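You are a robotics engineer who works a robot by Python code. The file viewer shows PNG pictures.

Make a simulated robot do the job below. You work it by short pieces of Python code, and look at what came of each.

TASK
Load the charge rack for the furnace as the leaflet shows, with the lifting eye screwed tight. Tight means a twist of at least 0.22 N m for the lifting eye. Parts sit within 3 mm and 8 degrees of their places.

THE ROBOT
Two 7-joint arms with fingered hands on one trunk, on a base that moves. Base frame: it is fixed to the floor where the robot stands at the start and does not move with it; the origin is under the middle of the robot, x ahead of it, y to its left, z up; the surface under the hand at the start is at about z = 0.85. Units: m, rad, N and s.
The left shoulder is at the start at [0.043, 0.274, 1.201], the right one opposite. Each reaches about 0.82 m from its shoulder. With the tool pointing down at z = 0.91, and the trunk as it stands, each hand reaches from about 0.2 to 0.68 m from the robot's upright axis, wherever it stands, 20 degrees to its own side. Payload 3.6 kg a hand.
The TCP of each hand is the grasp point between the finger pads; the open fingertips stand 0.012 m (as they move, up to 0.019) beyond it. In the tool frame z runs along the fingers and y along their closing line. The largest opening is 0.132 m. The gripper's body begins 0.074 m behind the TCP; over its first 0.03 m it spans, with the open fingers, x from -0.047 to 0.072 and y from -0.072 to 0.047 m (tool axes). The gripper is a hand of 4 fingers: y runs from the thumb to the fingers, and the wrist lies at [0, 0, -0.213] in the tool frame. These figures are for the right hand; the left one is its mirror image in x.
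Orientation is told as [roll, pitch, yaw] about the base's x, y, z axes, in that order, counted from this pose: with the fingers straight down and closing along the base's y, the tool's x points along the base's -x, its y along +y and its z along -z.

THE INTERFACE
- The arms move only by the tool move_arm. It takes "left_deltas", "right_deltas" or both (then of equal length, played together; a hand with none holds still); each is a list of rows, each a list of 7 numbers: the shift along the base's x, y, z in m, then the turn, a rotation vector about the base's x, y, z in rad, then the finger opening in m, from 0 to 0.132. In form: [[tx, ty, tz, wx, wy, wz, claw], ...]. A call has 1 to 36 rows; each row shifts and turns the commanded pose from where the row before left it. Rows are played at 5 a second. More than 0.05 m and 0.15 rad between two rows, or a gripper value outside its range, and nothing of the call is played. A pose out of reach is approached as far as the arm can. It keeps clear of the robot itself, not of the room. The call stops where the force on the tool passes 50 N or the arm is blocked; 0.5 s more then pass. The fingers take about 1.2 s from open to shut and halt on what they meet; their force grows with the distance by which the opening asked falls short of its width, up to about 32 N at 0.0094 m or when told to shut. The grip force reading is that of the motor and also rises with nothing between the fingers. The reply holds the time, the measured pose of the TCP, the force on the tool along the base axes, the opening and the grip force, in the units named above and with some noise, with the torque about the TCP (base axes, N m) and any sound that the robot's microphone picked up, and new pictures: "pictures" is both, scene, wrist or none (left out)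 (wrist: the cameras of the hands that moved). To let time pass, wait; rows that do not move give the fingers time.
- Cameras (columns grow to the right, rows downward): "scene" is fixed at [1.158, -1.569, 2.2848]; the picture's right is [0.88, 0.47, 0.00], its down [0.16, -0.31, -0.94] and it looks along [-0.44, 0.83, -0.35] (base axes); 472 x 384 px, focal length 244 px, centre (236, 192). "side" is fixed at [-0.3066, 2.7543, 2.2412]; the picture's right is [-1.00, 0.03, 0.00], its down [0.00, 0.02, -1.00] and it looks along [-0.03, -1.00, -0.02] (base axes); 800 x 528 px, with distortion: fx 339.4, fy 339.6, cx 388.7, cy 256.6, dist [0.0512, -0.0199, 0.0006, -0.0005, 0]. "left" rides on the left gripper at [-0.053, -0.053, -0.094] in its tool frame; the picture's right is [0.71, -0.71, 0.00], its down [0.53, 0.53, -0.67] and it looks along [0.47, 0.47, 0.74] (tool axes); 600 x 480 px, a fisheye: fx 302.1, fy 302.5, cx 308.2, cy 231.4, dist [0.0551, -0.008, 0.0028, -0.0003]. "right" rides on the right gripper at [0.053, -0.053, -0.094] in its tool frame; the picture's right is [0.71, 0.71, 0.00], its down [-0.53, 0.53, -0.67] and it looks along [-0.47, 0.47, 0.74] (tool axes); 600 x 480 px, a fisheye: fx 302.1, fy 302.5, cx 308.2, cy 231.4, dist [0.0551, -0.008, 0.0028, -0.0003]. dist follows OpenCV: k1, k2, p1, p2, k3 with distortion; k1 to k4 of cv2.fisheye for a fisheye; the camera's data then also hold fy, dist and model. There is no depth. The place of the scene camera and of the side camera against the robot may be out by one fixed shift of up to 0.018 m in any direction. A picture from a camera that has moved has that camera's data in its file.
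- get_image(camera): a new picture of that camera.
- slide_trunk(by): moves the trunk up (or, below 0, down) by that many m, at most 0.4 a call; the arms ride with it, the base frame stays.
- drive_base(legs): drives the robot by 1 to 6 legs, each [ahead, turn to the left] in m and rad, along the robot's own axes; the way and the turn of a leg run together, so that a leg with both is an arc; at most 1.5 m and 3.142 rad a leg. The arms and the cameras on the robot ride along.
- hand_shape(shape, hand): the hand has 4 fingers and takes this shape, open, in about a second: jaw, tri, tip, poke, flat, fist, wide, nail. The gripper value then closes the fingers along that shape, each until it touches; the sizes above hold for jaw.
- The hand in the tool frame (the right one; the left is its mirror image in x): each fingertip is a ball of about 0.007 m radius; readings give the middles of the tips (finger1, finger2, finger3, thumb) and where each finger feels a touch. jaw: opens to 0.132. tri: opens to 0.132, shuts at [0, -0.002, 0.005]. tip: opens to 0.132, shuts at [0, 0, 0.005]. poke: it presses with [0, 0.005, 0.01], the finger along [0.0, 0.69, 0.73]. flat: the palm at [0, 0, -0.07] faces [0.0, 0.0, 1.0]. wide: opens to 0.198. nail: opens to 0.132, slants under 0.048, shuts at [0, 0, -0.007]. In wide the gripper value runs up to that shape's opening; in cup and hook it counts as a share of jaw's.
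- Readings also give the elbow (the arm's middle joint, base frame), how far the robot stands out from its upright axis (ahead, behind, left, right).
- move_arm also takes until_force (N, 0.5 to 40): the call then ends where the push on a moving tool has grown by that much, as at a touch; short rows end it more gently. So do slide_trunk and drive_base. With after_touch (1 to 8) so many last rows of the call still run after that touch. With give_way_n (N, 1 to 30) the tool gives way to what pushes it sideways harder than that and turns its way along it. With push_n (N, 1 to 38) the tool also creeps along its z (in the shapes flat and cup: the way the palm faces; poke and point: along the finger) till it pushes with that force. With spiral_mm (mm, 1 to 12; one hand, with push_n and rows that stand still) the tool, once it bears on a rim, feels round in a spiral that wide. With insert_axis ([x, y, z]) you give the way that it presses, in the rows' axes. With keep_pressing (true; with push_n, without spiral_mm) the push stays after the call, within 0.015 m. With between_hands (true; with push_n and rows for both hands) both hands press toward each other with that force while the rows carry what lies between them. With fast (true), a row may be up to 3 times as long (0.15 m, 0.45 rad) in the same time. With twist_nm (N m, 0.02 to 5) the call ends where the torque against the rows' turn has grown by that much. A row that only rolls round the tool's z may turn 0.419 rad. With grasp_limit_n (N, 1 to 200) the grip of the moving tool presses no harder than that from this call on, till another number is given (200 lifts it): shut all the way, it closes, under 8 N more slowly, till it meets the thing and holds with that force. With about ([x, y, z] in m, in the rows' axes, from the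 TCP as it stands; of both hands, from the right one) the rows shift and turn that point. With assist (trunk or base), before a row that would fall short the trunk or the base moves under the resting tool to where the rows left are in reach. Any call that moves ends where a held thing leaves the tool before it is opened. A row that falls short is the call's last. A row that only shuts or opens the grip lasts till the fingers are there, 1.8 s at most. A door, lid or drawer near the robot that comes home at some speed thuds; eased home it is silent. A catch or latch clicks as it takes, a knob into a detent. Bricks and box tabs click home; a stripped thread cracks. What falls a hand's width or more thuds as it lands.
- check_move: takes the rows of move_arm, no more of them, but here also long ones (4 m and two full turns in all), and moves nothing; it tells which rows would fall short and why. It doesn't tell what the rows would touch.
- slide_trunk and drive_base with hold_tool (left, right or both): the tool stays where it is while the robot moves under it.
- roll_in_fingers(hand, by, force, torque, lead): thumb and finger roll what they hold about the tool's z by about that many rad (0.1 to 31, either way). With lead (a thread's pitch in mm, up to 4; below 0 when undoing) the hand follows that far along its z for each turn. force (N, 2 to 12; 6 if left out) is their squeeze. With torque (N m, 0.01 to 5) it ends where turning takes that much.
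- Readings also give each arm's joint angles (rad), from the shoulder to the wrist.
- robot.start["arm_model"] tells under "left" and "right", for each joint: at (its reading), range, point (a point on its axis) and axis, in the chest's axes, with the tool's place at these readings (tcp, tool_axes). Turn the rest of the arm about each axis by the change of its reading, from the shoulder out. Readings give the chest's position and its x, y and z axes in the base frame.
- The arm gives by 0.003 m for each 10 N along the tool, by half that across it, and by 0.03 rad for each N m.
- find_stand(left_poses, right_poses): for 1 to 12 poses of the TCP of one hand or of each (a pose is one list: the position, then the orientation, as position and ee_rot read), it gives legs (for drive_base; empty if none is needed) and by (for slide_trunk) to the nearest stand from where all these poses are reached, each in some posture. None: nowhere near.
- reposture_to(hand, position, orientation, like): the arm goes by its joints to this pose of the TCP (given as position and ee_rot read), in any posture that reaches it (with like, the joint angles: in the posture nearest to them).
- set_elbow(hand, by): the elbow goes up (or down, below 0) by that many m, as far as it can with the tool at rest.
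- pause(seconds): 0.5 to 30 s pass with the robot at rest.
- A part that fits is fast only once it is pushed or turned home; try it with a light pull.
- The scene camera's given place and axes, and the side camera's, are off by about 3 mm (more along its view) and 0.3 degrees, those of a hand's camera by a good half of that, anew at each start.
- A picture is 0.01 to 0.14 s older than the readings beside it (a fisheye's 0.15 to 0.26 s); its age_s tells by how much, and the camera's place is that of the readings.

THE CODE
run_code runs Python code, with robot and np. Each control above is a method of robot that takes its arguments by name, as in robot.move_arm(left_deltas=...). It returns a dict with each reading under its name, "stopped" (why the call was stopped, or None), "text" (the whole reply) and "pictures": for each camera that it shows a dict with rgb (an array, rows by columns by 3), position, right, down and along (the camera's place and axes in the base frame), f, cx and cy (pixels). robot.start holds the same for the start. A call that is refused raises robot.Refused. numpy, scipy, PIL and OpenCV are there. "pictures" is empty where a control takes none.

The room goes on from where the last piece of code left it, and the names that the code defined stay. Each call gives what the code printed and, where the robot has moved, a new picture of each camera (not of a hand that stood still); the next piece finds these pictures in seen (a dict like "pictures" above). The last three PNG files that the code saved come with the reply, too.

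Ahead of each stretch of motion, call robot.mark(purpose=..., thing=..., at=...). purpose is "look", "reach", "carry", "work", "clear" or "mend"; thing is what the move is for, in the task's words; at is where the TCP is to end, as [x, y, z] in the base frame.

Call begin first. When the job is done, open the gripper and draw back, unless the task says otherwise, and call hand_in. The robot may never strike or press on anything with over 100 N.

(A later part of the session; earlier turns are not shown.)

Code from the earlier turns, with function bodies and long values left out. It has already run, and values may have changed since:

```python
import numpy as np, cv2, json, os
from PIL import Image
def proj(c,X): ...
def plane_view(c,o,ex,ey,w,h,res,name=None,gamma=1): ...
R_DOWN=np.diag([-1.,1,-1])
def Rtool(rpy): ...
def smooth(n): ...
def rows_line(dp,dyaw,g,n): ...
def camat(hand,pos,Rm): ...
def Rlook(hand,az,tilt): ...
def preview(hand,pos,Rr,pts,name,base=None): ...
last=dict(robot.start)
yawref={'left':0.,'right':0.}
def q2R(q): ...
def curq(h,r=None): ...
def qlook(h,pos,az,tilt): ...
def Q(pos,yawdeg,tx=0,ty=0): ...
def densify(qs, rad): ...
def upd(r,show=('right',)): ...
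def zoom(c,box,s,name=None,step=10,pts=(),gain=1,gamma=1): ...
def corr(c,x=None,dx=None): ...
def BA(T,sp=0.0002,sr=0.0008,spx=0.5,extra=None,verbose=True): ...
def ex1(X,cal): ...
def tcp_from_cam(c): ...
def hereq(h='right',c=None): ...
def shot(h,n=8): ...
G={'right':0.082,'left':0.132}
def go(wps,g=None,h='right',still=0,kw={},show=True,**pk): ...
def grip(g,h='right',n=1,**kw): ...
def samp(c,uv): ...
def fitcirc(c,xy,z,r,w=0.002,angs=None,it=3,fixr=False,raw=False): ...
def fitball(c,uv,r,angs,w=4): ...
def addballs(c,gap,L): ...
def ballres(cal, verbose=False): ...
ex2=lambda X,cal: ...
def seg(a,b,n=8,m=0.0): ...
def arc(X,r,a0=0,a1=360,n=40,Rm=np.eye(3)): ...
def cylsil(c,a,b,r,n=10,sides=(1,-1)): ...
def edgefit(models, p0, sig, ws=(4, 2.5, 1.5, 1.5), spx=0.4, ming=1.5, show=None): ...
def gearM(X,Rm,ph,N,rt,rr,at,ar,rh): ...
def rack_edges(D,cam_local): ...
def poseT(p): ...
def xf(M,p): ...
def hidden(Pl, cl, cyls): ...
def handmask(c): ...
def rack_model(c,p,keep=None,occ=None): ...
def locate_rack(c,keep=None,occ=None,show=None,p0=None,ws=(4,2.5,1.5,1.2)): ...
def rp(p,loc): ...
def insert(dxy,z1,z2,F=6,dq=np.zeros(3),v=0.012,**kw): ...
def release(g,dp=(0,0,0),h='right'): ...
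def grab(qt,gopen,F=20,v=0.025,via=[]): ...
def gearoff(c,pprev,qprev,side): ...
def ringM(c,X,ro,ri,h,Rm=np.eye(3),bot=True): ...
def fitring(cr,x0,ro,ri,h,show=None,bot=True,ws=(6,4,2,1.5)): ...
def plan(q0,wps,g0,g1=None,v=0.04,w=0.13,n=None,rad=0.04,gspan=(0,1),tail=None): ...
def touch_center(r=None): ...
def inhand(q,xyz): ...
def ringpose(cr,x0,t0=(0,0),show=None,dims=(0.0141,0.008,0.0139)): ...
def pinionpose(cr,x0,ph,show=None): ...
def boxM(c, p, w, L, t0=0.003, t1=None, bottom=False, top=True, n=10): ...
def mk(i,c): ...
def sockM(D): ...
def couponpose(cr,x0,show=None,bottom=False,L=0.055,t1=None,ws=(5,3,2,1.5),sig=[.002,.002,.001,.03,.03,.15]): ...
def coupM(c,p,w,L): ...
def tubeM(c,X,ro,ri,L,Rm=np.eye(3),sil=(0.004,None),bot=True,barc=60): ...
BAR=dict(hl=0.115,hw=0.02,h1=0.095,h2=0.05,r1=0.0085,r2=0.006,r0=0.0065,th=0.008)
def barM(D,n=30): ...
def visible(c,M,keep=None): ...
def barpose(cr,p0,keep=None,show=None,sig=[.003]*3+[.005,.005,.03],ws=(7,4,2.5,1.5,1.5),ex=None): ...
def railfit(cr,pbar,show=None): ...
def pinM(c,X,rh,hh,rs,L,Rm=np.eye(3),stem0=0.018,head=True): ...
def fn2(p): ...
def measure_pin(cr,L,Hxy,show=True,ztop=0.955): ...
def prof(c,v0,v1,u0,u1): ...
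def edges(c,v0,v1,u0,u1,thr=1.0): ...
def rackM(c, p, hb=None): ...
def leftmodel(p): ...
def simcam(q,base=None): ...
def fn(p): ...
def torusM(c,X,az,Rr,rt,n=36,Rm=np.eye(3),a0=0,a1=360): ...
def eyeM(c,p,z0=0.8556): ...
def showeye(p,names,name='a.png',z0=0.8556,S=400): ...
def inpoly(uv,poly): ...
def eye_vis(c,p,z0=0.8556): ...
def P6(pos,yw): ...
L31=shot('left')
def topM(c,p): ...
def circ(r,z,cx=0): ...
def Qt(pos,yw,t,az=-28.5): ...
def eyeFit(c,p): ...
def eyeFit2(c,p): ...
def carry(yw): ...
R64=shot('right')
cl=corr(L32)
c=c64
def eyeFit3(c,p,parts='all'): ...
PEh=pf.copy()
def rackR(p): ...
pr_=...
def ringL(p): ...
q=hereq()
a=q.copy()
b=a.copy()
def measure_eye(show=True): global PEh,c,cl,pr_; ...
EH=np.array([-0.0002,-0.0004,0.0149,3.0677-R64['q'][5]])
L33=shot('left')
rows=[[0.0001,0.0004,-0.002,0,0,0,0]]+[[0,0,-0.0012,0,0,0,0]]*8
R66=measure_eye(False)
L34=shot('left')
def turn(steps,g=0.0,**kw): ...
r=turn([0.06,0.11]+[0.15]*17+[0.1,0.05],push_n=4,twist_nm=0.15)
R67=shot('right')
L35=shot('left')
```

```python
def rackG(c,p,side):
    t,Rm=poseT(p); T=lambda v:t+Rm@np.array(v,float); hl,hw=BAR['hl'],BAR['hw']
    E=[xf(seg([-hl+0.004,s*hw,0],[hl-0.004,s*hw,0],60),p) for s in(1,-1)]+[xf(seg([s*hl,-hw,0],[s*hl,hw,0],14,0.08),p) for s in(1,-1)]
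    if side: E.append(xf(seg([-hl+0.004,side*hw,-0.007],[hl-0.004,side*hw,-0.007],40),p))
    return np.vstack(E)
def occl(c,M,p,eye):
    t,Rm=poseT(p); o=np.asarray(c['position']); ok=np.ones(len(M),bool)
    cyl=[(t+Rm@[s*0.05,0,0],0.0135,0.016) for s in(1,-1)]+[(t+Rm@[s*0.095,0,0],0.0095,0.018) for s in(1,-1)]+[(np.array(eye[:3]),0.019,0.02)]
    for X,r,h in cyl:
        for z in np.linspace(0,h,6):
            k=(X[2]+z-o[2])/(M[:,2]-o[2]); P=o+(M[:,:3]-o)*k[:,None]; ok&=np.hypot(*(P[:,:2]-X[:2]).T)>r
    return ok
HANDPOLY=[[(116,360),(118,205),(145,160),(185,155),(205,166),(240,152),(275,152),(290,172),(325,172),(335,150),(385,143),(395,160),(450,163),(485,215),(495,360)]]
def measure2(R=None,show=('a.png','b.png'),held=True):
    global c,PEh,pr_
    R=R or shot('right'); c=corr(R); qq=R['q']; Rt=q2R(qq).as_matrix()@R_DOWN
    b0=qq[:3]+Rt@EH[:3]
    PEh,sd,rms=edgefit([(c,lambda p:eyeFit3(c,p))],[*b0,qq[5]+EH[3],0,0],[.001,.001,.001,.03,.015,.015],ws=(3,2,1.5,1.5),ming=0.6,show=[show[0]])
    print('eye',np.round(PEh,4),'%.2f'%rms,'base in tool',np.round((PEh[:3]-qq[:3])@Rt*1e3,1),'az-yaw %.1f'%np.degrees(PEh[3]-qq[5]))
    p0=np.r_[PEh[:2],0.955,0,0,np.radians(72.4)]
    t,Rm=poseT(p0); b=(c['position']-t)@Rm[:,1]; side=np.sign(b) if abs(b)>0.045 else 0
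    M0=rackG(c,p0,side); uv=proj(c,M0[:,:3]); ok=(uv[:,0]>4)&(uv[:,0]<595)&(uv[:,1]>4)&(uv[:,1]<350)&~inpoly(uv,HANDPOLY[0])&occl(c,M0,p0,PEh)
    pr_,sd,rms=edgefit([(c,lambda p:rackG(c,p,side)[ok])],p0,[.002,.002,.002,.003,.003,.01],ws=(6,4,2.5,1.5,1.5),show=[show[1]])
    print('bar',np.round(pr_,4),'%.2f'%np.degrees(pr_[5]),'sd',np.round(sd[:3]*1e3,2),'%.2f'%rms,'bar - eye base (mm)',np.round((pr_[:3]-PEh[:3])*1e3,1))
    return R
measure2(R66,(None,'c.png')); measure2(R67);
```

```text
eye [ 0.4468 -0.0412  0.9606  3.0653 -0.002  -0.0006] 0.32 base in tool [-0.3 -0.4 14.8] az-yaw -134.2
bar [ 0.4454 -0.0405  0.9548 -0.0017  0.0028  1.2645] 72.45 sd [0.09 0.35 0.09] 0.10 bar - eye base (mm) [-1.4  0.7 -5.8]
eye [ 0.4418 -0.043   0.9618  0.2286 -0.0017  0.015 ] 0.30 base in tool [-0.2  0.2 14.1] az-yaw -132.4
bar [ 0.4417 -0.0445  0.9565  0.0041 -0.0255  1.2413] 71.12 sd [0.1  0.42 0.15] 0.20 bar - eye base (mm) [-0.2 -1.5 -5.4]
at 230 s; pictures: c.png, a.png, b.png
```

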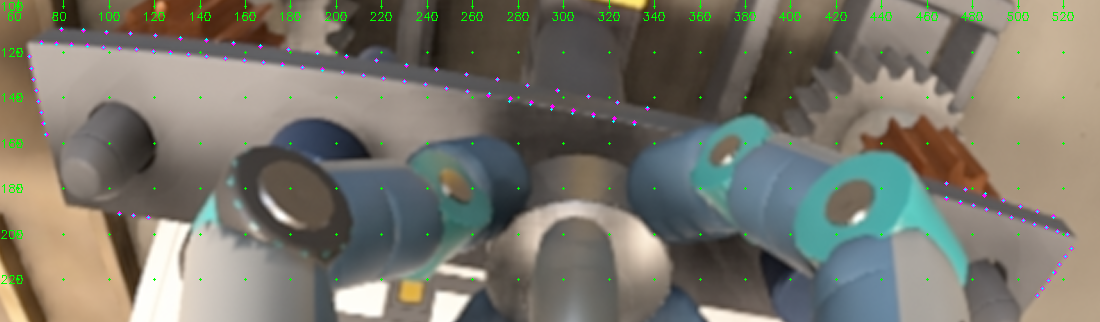

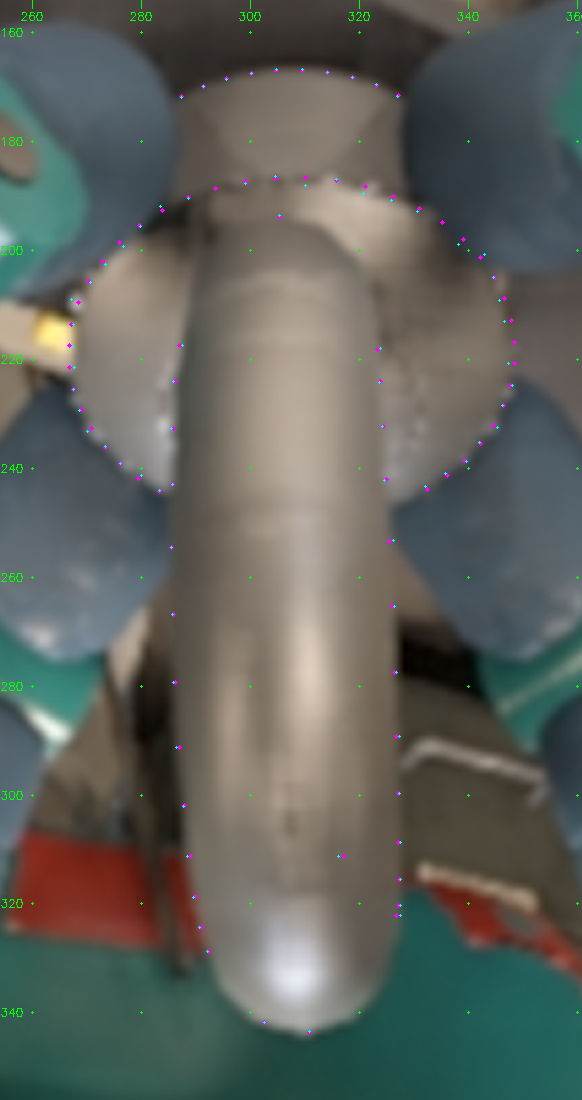

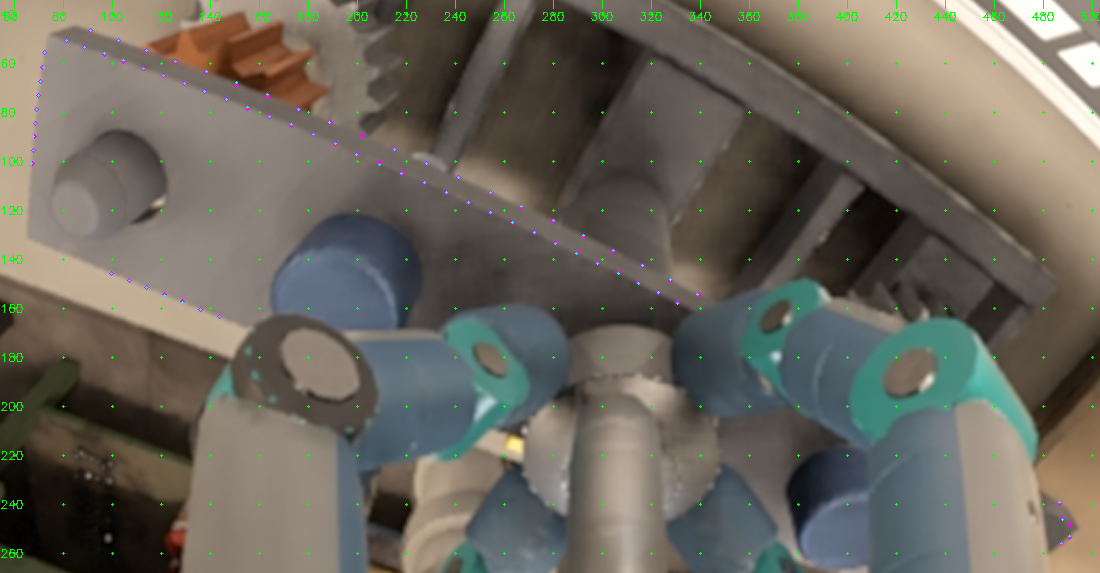

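```python
def shift(A,B,box):
    x0,y0,x1,y1=box; a=cv2.cvtColor(np.asarray(A['rgb'],np.float32),cv2.COLOR_RGB2GRAY); b=cv2.cvtColor(np.asarray(B['rgb'],np.float32),cv2.COLOR_RGB2GRAY)
    W=np.array([[1,0,x0],[0,1,y0]],np.float32)
    try:
        cc,W=cv2.findTransformECC(a[y0:y1,x0:x1].copy(),b,W,cv2.MOTION_TRANSLATION,(3,100,1e-6),None,1); return np.round([W[0,2]-x0,W[1,2]-y0,cc],2)
    except Exception as e: return None
BOX={'leaflet':(335,272,385,300),'leaflet2':(372,225,420,260),'tray':(150,205,200,240),'coupon':(244,195,266,236),'pinionL':(308,188,346,222),'barend':(320,224,354,246),'base':(255,150,300,185)}
def shifts(A,B):
    for k,b in BOX.items(): print('  ',k,shift(A,B,b),end=';')
    print()
shifts(L31,L34); shifts(L31,L35)
Image.fromarray(np.hstack([zoom(L34,(255,245,300,315),13,None,10,gamma=0.6),zoom(L35,(255,245,300,315),13,None,10,gamma=0.6)])).save('a.png')
zoom(L35,(100,80,480,360),3,'b.png',0,gamma=0.8)
```

```text
leaflet [-0.2   0.35  0.99];   leaflet2 [-0.12  0.42  0.99];   tray [-0.29  0.44  0.99];   coupon [-0.51  0.38  0.89];   pinionL [-0.25  0.44  0.97];   barend [-0.38  0.49  0.96];   base [-0.43  0.28  0.99];
   leaflet [0.22 0.55 0.99];   leaflet2 [0.35 0.61 0.99];   tray [-0.02  0.66  0.99];   coupon [-0.01  0.75  0.91];   pinionL [0.37 0.94 0.97];   barend [0.16 0.76 0.97];   base [0.18 0.65 0.99];
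at 230 s; pictures: a.png, b.png
```

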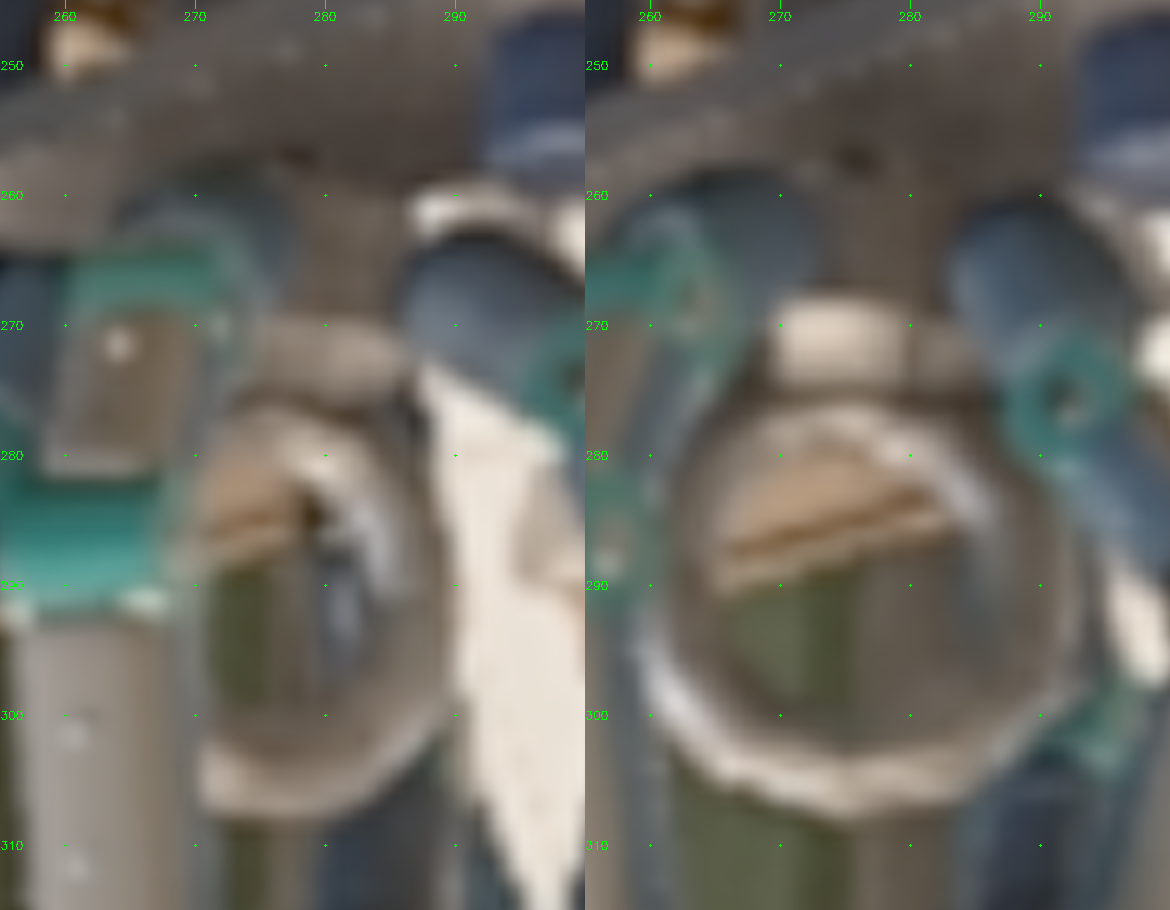

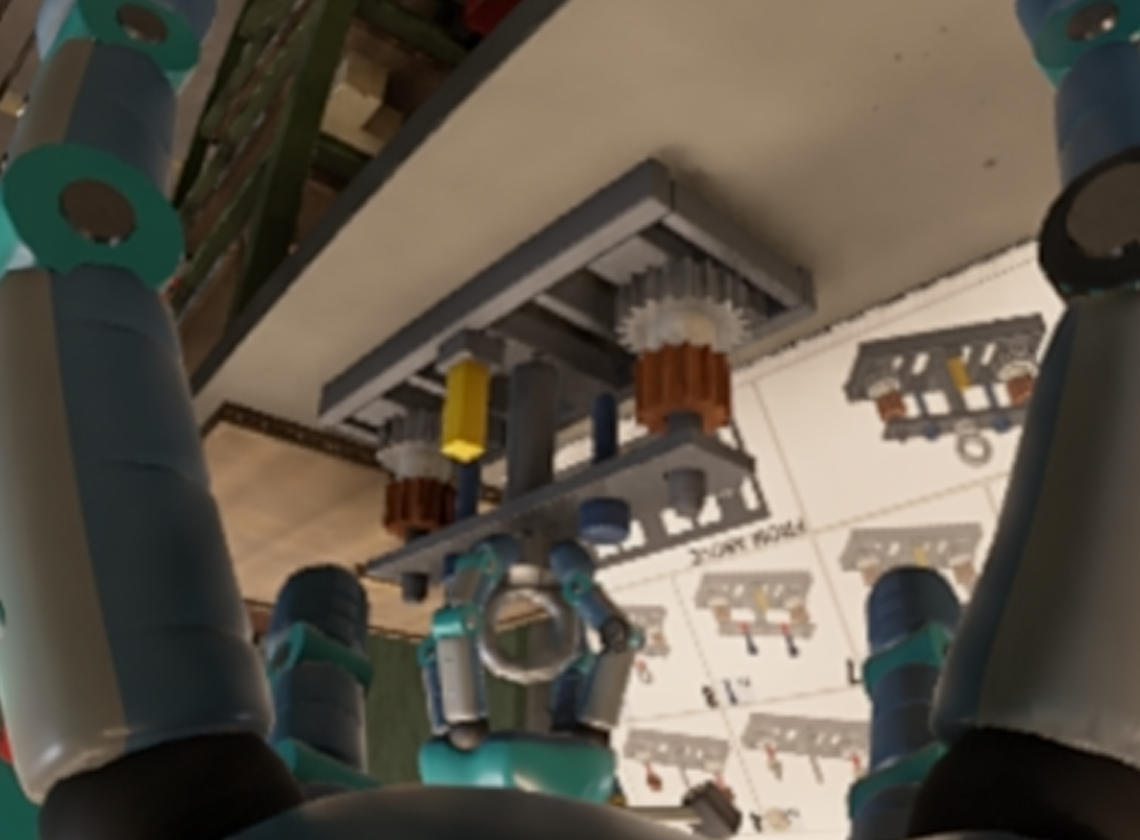

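```python
def turn(steps,g=0.0,d=(0,0,0),**kw):
    S=np.sum(np.abs(steps)); rows=[[*(float(x*abs(s)/S) for x in d),0,0,float(-s),g] for s in steps]
    y0=yawref['right']; j0=last['right_joint angles'][6]
    r=robot.move_arm(right_deltas=rows,**kw)
    yawref['right']=y0-(r['right_joint angles'][6]-j0)
    upd(r); print('   j',r['right_joint angles'],'touch',r.get('right_touch'))
    extra=[l for l in r['text'].split('\n') if not l.startswith(('left','right_','clock','chest','stands','robot x','trunk'))]
    print('  ',extra)
    return r
r=turn([0.06,0.11]+[0.148]*15+[0.1,0.05],d=(-0.0001,-0.0006,0),push_n=4,twist_nm=0.15)
R68=measure2(show=(None,'b.png')); L36=shot('left'); print(R68['q']); shifts(L31,L36)
Image.fromarray(np.hstack([zoom(L35,(255,245,300,315),13,None,10,gamma=0.6),zoom(L36,(255,245,300,315),13,None,10,gamma=0.6)])).save('a.png')
```

```text
right p [ 0.4456 -0.0401  0.9745] tilt [0.    0.006] yaw -0.4 F [1.5, 0.3, 3.6] T [-0.02, 0.02, 0.02] gap 0.038 gf 15.8 | stop: None t 234.3
   j [2.318, 0.639, -1.833, 1.538, -0.827, 1.312, 2.707] touch [[0.0174, -0.0012, 0.003], [0.0012, 0.0152, 0.0018], [-0.0145, -0.0005, 0.0015], [0.0002, -0.0161, 0.0037]]
   ["right joints allow a turn about the tool's z of: [0.873, -5.934]"]
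eye [ 0.4471 -0.0402  0.96   -2.3291  0.0032 -0.0088] 0.33 base in tool [-0.7  0.2 14.6] az-yaw -133.1
bar [ 0.4448 -0.0398  0.9586 -0.0005  0.      1.252 ] 71.73 sd [0.69 2.07 0.29] 0.05 bar - eye base (mm) [-2.4  0.5 -1.4]
[ 0.4464 -0.0404  0.9746 -0.0017  0.005  -0.0059]
   leaflet [-0.07  0.75  0.99];   leaflet2 [0.   0.85 0.99];   tray [-0.24  0.65  0.99];   coupon [-0.35  0.77  0.94];   pinionL [-0.06  1.07  0.98];   barend [-0.12  1.15  0.96];   base [-0.23  0.82  0.99];
at 234 s; pictures: scene, right, side, b.png, a.png
```

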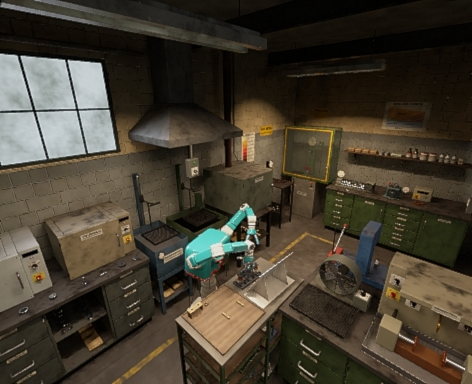

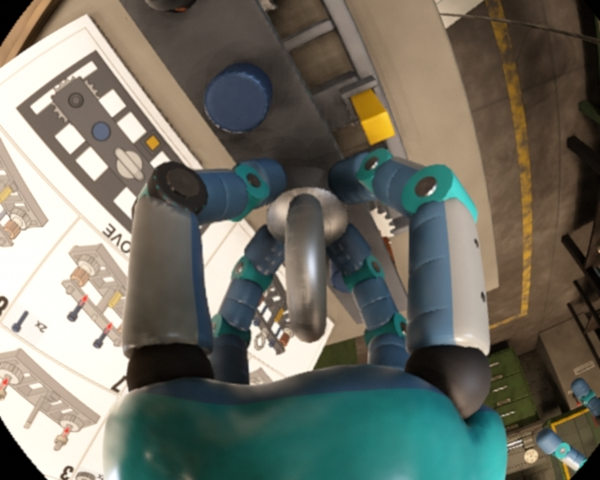

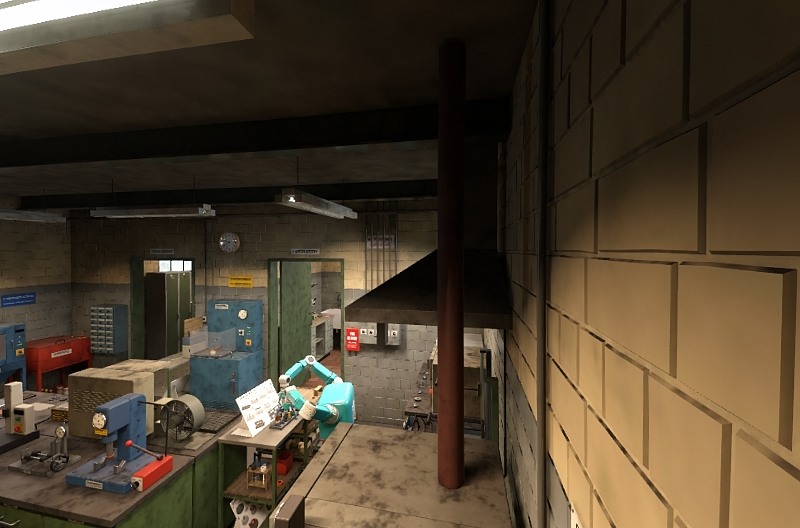

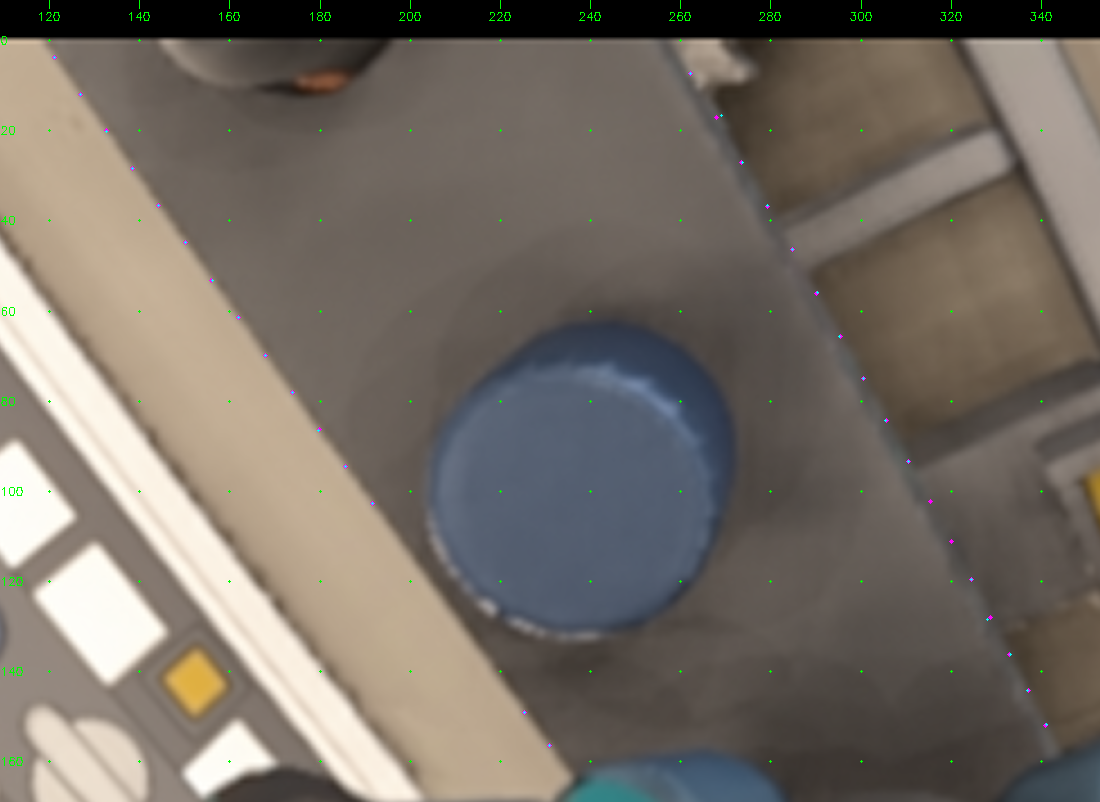

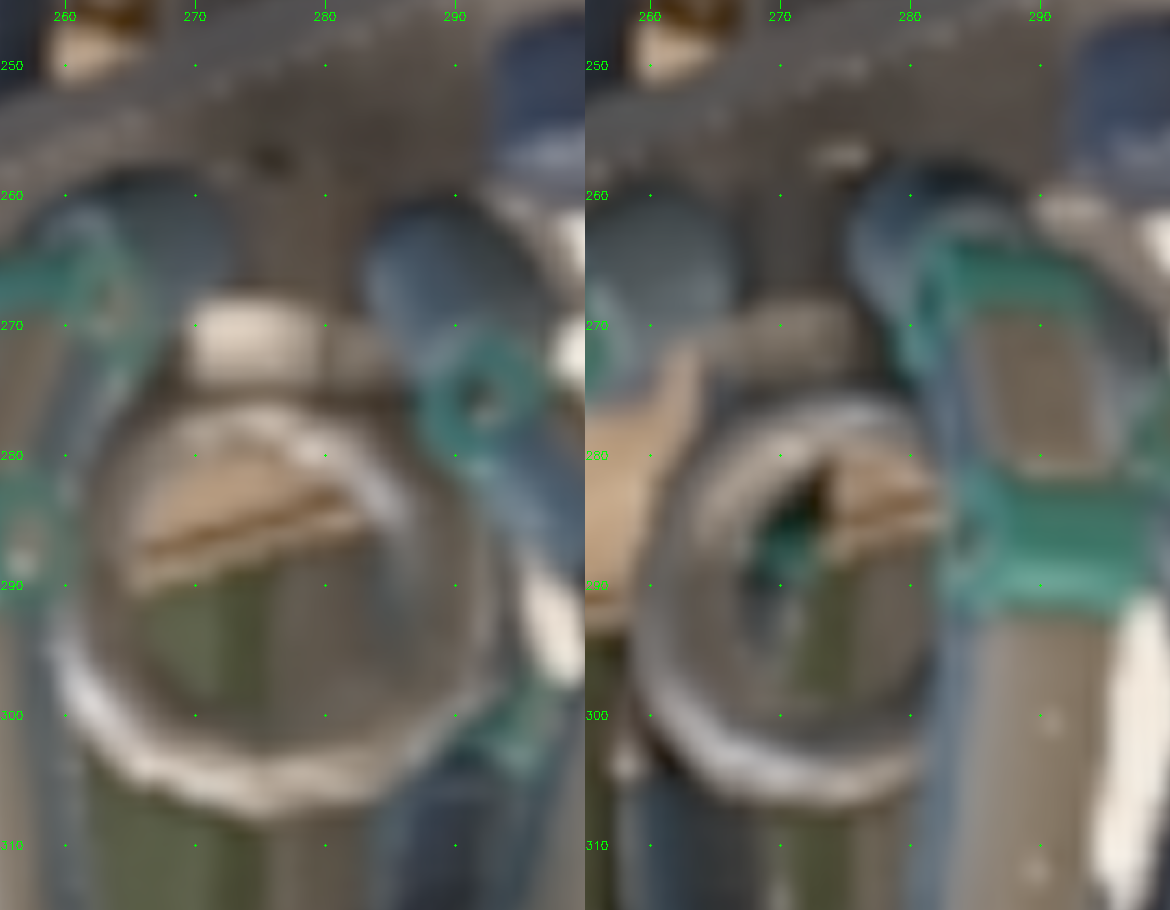

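```python
def rewind(ang,dz=0.0005,dxy=(0,0),lift=0.014):
    rest=ang-0.24; n=int(np.ceil((rest-0.5)/0.41)); st=[0.25]+[(rest-0.5)/n]*n+[0.25]
    rows=[[0,0,0.001,0,0,0,0.043],[0,0,lift*0.45,0,0,0,0.053],[0,0,lift*0.55-0.001,0,0,0.12,0.066]]+[[0,0,0,0,0,float(s),0.066] for s in st]
    rows+=[[dxy[0],dxy[1],-lift*0.45,0,0,0.12,0.060],[0,0,-lift*0.40,0,0,0,0.052],[0,0,-lift*0.15+dz,0,0,0,0.046]]
    tx=robot.check_move(right_deltas=rows)['text']; print(tx[:120]); assert tx.startswith('every')
    y0=yawref['right']; r=robot.move_arm(right_deltas=rows); yawref['right']=y0+ang; G['right']=0.046
    upd(r); print('   j',r['right_joint angles'],r.get('right_touch'))
    print('  ',[l for l in r['text'].split('\n') if not l.startswith(('left','right_','clock','chest','stands','robot x','trunk'))])
    return r
def eye_in_tool(R,az,show='a.png',b0=(0,0,0.0152)):
    c=corr(R); qq=R['q']; Rt=q2R(qq).as_matrix()@R_DOWN
    def mk(p):
        X=np.array(p[:3]); v=c['position']-X; a=np.degrees(np.arctan2(v[1],v[0]))
        return np.vstack([torusM(c,X+[0,0,0.039],p[3],0.019,0.0054,n=36),arc(X+[0,0,0.0145],0.016,a-150,a+150,50),arc(X,0.016,a-75,a+75,20)])
    p0=np.r_[qq[:3]+Rt@np.array(b0),az]
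    p=p0
    for it in range(2):
        M=mk(p); o=c['position']; C=p[:3]+[0,0,0.039]; u=np.array([np.cos(p[3]),np.sin(p[3]),0]); nrm=np.cross(u,[0,0,1.]); ok=np.ones(len(M),bool)
        for i,m in enumerate(M):
            d=m[:3]-o; L=np.linalg.norm(d); d/=L; s=np.linspace(L-0.07,L+0.07,141); P=o+s[:,None]*d-C; dist=np.hypot(np.hypot(P@u,P[:,2])-0.019,P@nrm)
            if i<72: ok[i]=not((dist<0.0046).any() or m[2]<p[2]+0.024)
            else: ok[i]=not(dist[:70]<0.0068).any()
        p,sd,rms=edgefit([(c,lambda p:mk(p)[ok])],p0 if it==0 else p,[.002,.002,.002,.05],ws=(5,3,2,1.5) if it==0 else (2,1.5),ming=0.6,show=[show])
    print('eye',np.round(p,4),'az %.1f'%np.degrees(p[3]),'sd',np.round(sd*1e3,2),'%.2f'%rms,'eye - tcp (mm)',np.round((p[:3]-qq[:3])*1e3,1))
    return p
AZ=PEh[3]
r=rewind(np.radians(315))
R69=shot('right'); L37=shot('left'); print(R69['q']); shifts(L31,L37)
pe_=eye_in_tool(R69,AZ)
Image.fromarray(np.hstack([zoom(L36,(255,245,300,315),13,None,10,gamma=0.6),zoom(L37,(255,245,300,315),13,None,10,gamma=0.6)])).save('b.png')
```

```text
every row is in reach
right fingertips at the last pose, as now bent (base frame): [[0.431, -0.026, 0.971], [0.458, -0.0
right p [ 0.4447 -0.0404  0.9749] tilt [0.001 0.006] yaw 315.2 F [-0.7, -0.1, 0.5] T [0.01, 0.0, 0.02] gap 0.0455 gf 0.0 | stop: None t 238.8
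   j [1.868, 0.609, -1.161, 1.538, -1.299, 1.749, -2.562] None
   ["right joints allow a turn about the tool's z of: [6.283, -0.349]"]
[ 0.4449 -0.0409  0.9727  0.0016  0.0072  5.5   ]
   leaflet [-0.09  0.71  0.99];   leaflet2 [-0.02  0.79  0.99];   tray [-0.13  0.76  0.98];   coupon [-0.41  0.84  0.9 ];   pinionL [-0.06  1.05  0.97];   barend [-0.13  1.08  0.97];   base [-0.28  0.8   0.99];
eye [ 0.4474 -0.0415  0.9571 -2.3311] az -133.6 sd [0.11 0.03 0.12 3.46] 0.39 eye - tcp (mm) [  2.5  -0.6 -15.6]
at 239 s; pictures: scene, right, side, a.png, b.png
```

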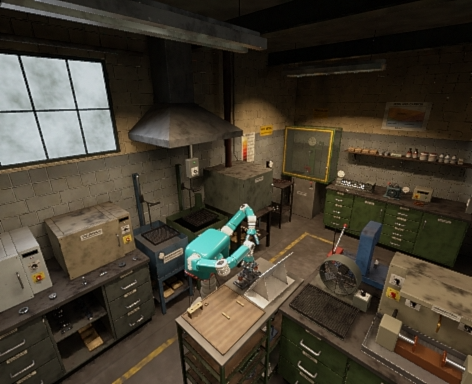

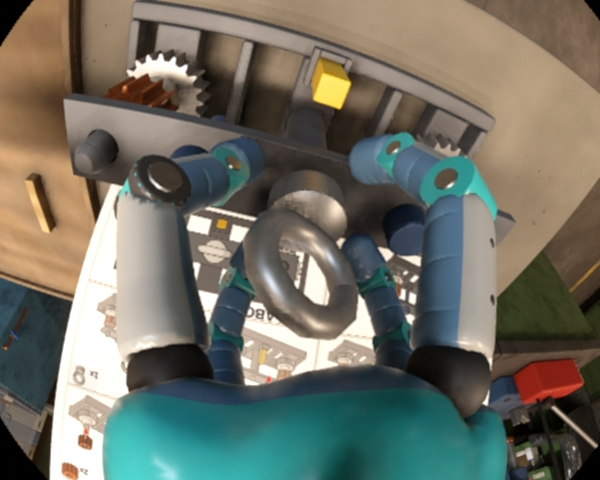

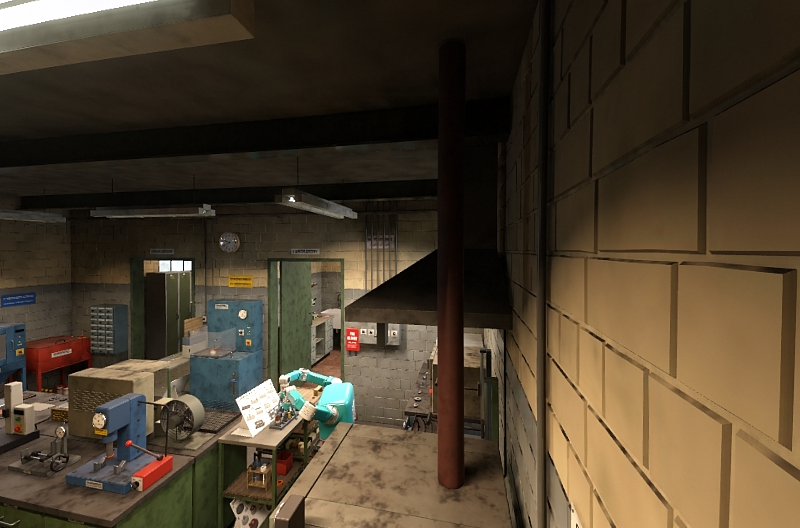

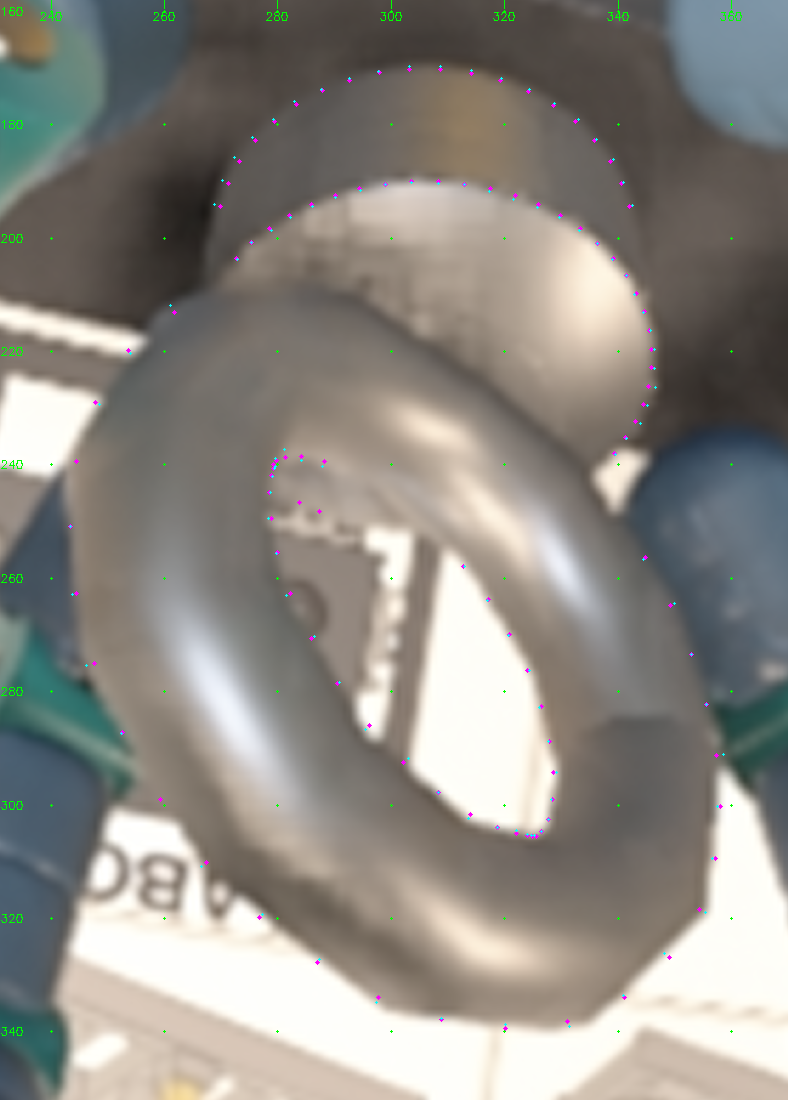

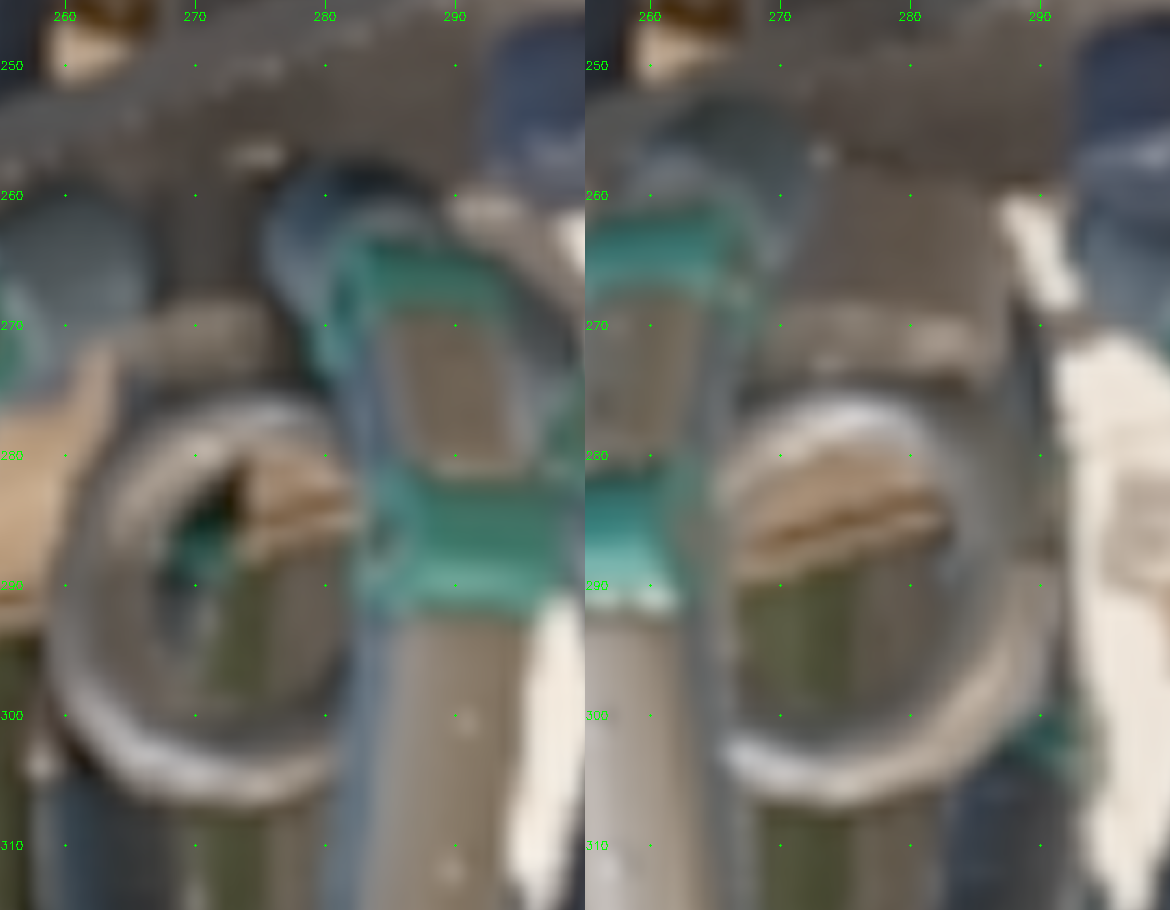

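```python
upd(robot.pause(seconds=0.5))
R69=shot('right'); print(R69['q'])
pe_=eye_in_tool(R69,AZ)
def bar_from(R,eye,poly=None,show='b.png'):
    c=corr(R); p0=np.r_[eye[:2],0.955,0,0,np.radians(72.4)]
    t,Rm=poseT(p0); b=(c['position']-t)@Rm[:,1]; side=np.sign(b) if abs(b)>0.03 else 0
    poly=poly or [(108,360),(112,195),(135,155),(180,148),(195,155),(220,135),(262,135),(275,168),(340,168),(350,135),(415,125),(430,148),(470,152),(503,205),(505,360)]
    M0=rackG(c,p0,side); uv=proj(c,M0[:,:3]); ok=(uv[:,0]>4)&(uv[:,0]<595)&(uv[:,1]>4)&(uv[:,1]<350)&~inpoly(uv,poly)&occl(c,M0,p0,eye)
    p,sd,rms=edgefit([(c,lambda p:rackG(c,p,side)[ok])],p0,[.002,.002,.002,.003,.003,.01],ws=(6,4,2.5,1.5,1.5),show=[show])
    print('bar',np.round(p,4),'%.2f'%np.degrees(p[5]),'sd',np.round(sd[:3]*1e3,2),'%.2f'%rms,'bar - eye base (mm)',np.round((p[:3]-eye[:3])*1e3,1)); return p
pb=bar_from(R69,pe_)
```

```text
right p [ 0.4433 -0.0411  0.9745] tilt [0.001 0.006] yaw 315.2 F [-0.2, -1.1, -0.1] T [-0.01, -0.02, 0.02] gap 0.0449 gf 0.2 | stop: None t 239.3
[ 0.4453 -0.0411  0.973   0.0006  0.0063  5.5001]
eye [ 0.4475 -0.0421  0.9586 -2.3298] az -133.5 sd [0.12 0.04 0.14 4.  ] 0.43 eye - tcp (mm) [  2.2  -1.1 -14.4]
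bar [ 0.4454 -0.0416  0.9553 -0.0021  0.003   1.2632] 72.38 sd [0.1  0.38 0.12] 0.11 bar - eye base (mm) [-2.1  0.6 -3.3]
at 239 s; pictures: scene, side, a.png, b.png
```

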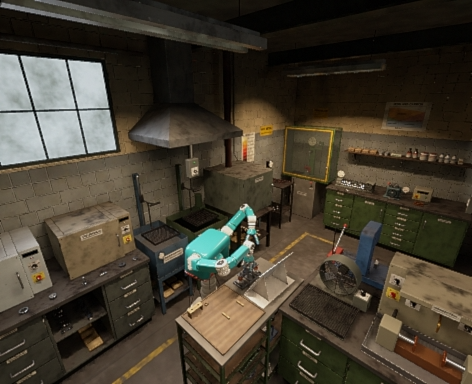

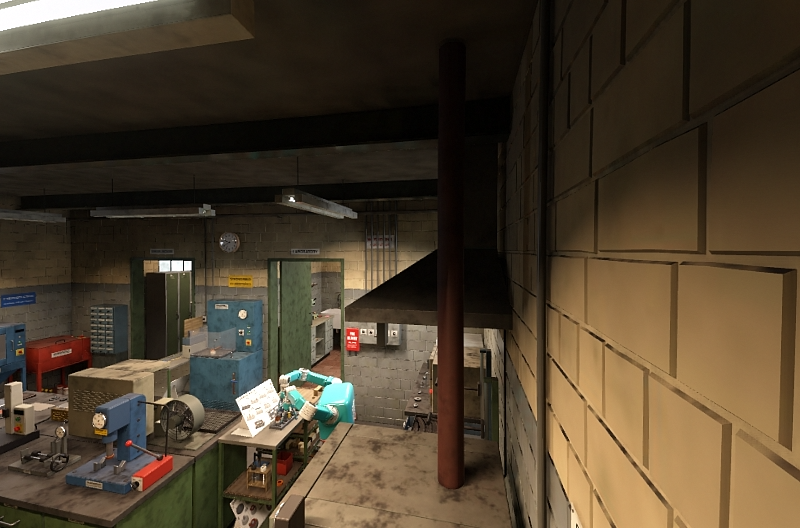

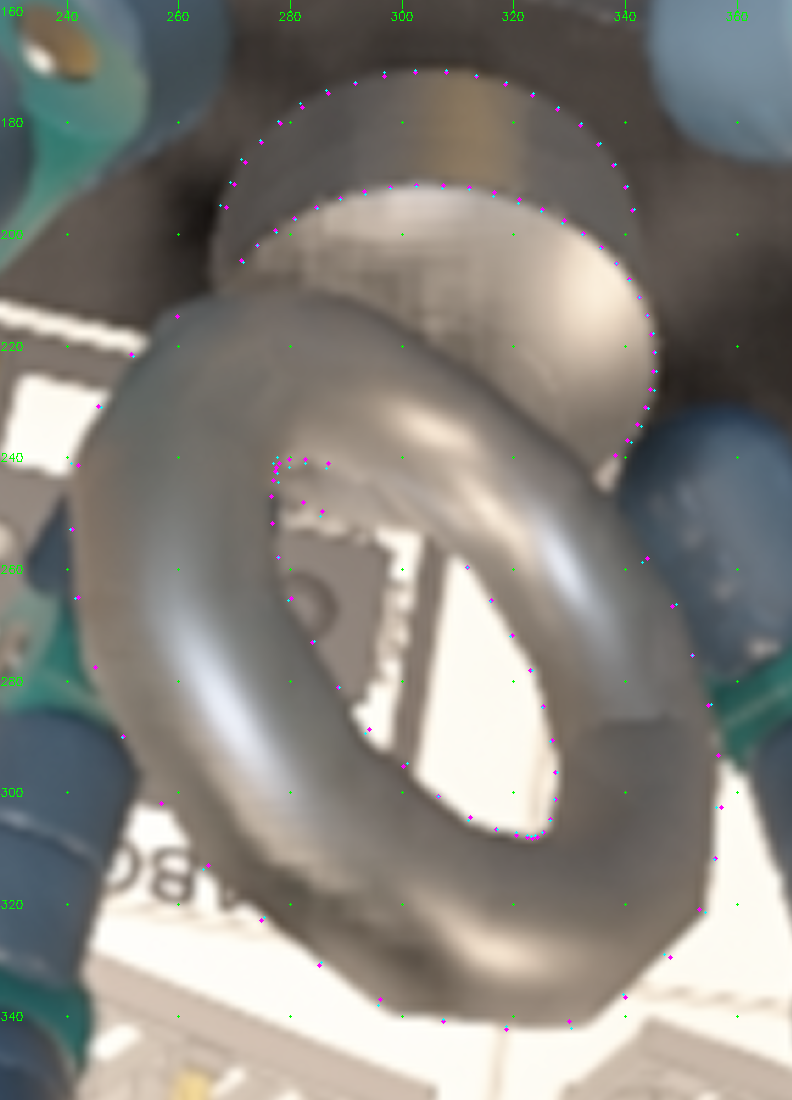

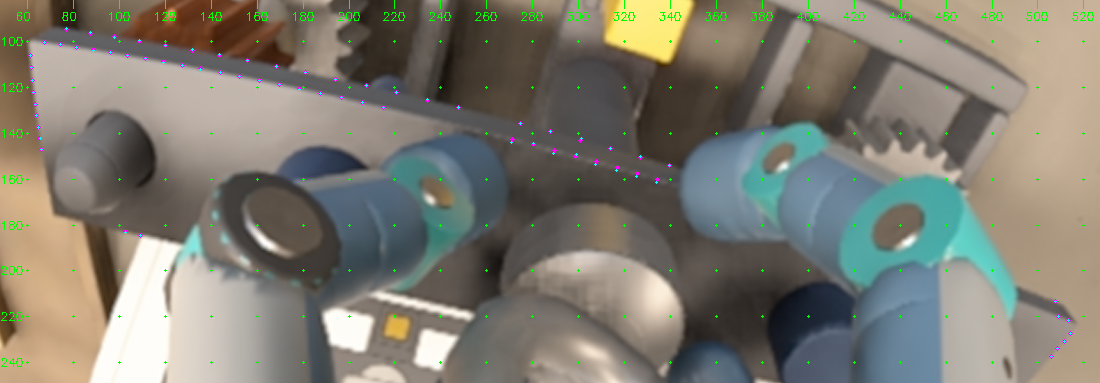

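```python
r=upd(robot.move_arm(right_deltas=[[0.0016,-0.0006,0,0,0,0,0.040],[0,0,0,0,0,0,0.0],[0,0,0,0,0,0,0.0]],grasp_limit_n=14)); G['right']=0.0
print(r['right_fingertips'],r.get('right_touch'))
t=np.array(r['right_touch'],float); assert t.shape==(4,3)
r=turn([0.08,0.15]+[0.21]*24+[0.12,0.05],push_n=3,twist_nm=0.12)
R70=shot('right'); L38=shot('left'); print(R70['q']); shifts(L31,L38)
Image.fromarray(np.hstack([zoom(L37,(255,245,300,315),13,None,10,gamma=0.6),zoom(L38,(255,245,300,315),13,None,10,gamma=0.6)])).save('b.png')
```

```text
right p [ 0.4466 -0.0411  0.9748] tilt [-0.001  0.006] yaw 315.0 F [-0.9, -0.4, -0.6] T [-0.01, 0.03, -0.02] gap 0.0296 gf 9.8 | stop: None t 240.8
[[0.0221, -0.0003, 0.0048], [-0.0001, 0.02, 0.0052], [-0.0192, -0.0003, 0.0052], [0.001, -0.0212, 0.0056]] [[0.0169, -0.0007, 0.005], [0.0012, 0.0142, 0.0054], [-0.0155, -0.0009, 0.0049], [0.0013, -0.0167, 0.0045]]
right p [ 0.4458 -0.0398  0.971 ] tilt [0.002 0.005] yaw 3.4 F [-2.5, 1.2, 2.4] T [-0.07, 0.04, 0.05] gap 0.0295 gf 13.7 | stop: None t 246.9
   j [2.265, 0.654, -1.754, 1.541, -0.892, 1.354, 2.679] touch [[0.0164, -0.0003, 0.0048], [0.001, 0.0144, 0.0042], [-0.0153, -0.0004, 0.0036], [0.0004, -0.0165, 0.0047]]
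   ["right joints allow a turn about the tool's z of: [0.873, -5.76]"]
[ 0.4468 -0.0399  0.9703  0.0018  0.004   0.0592]
   leaflet [0.11 0.57 0.99];   leaflet2 [0.15 0.74 0.99];   tray [-0.09  0.66  0.99];   coupon [-0.04  0.73  0.93];   pinionL [0.21 1.11 0.98];   barend [0.12 1.05 0.97];   base [0.07 0.83 0.99];
at 247 s; pictures: scene, right, side, b.png
```

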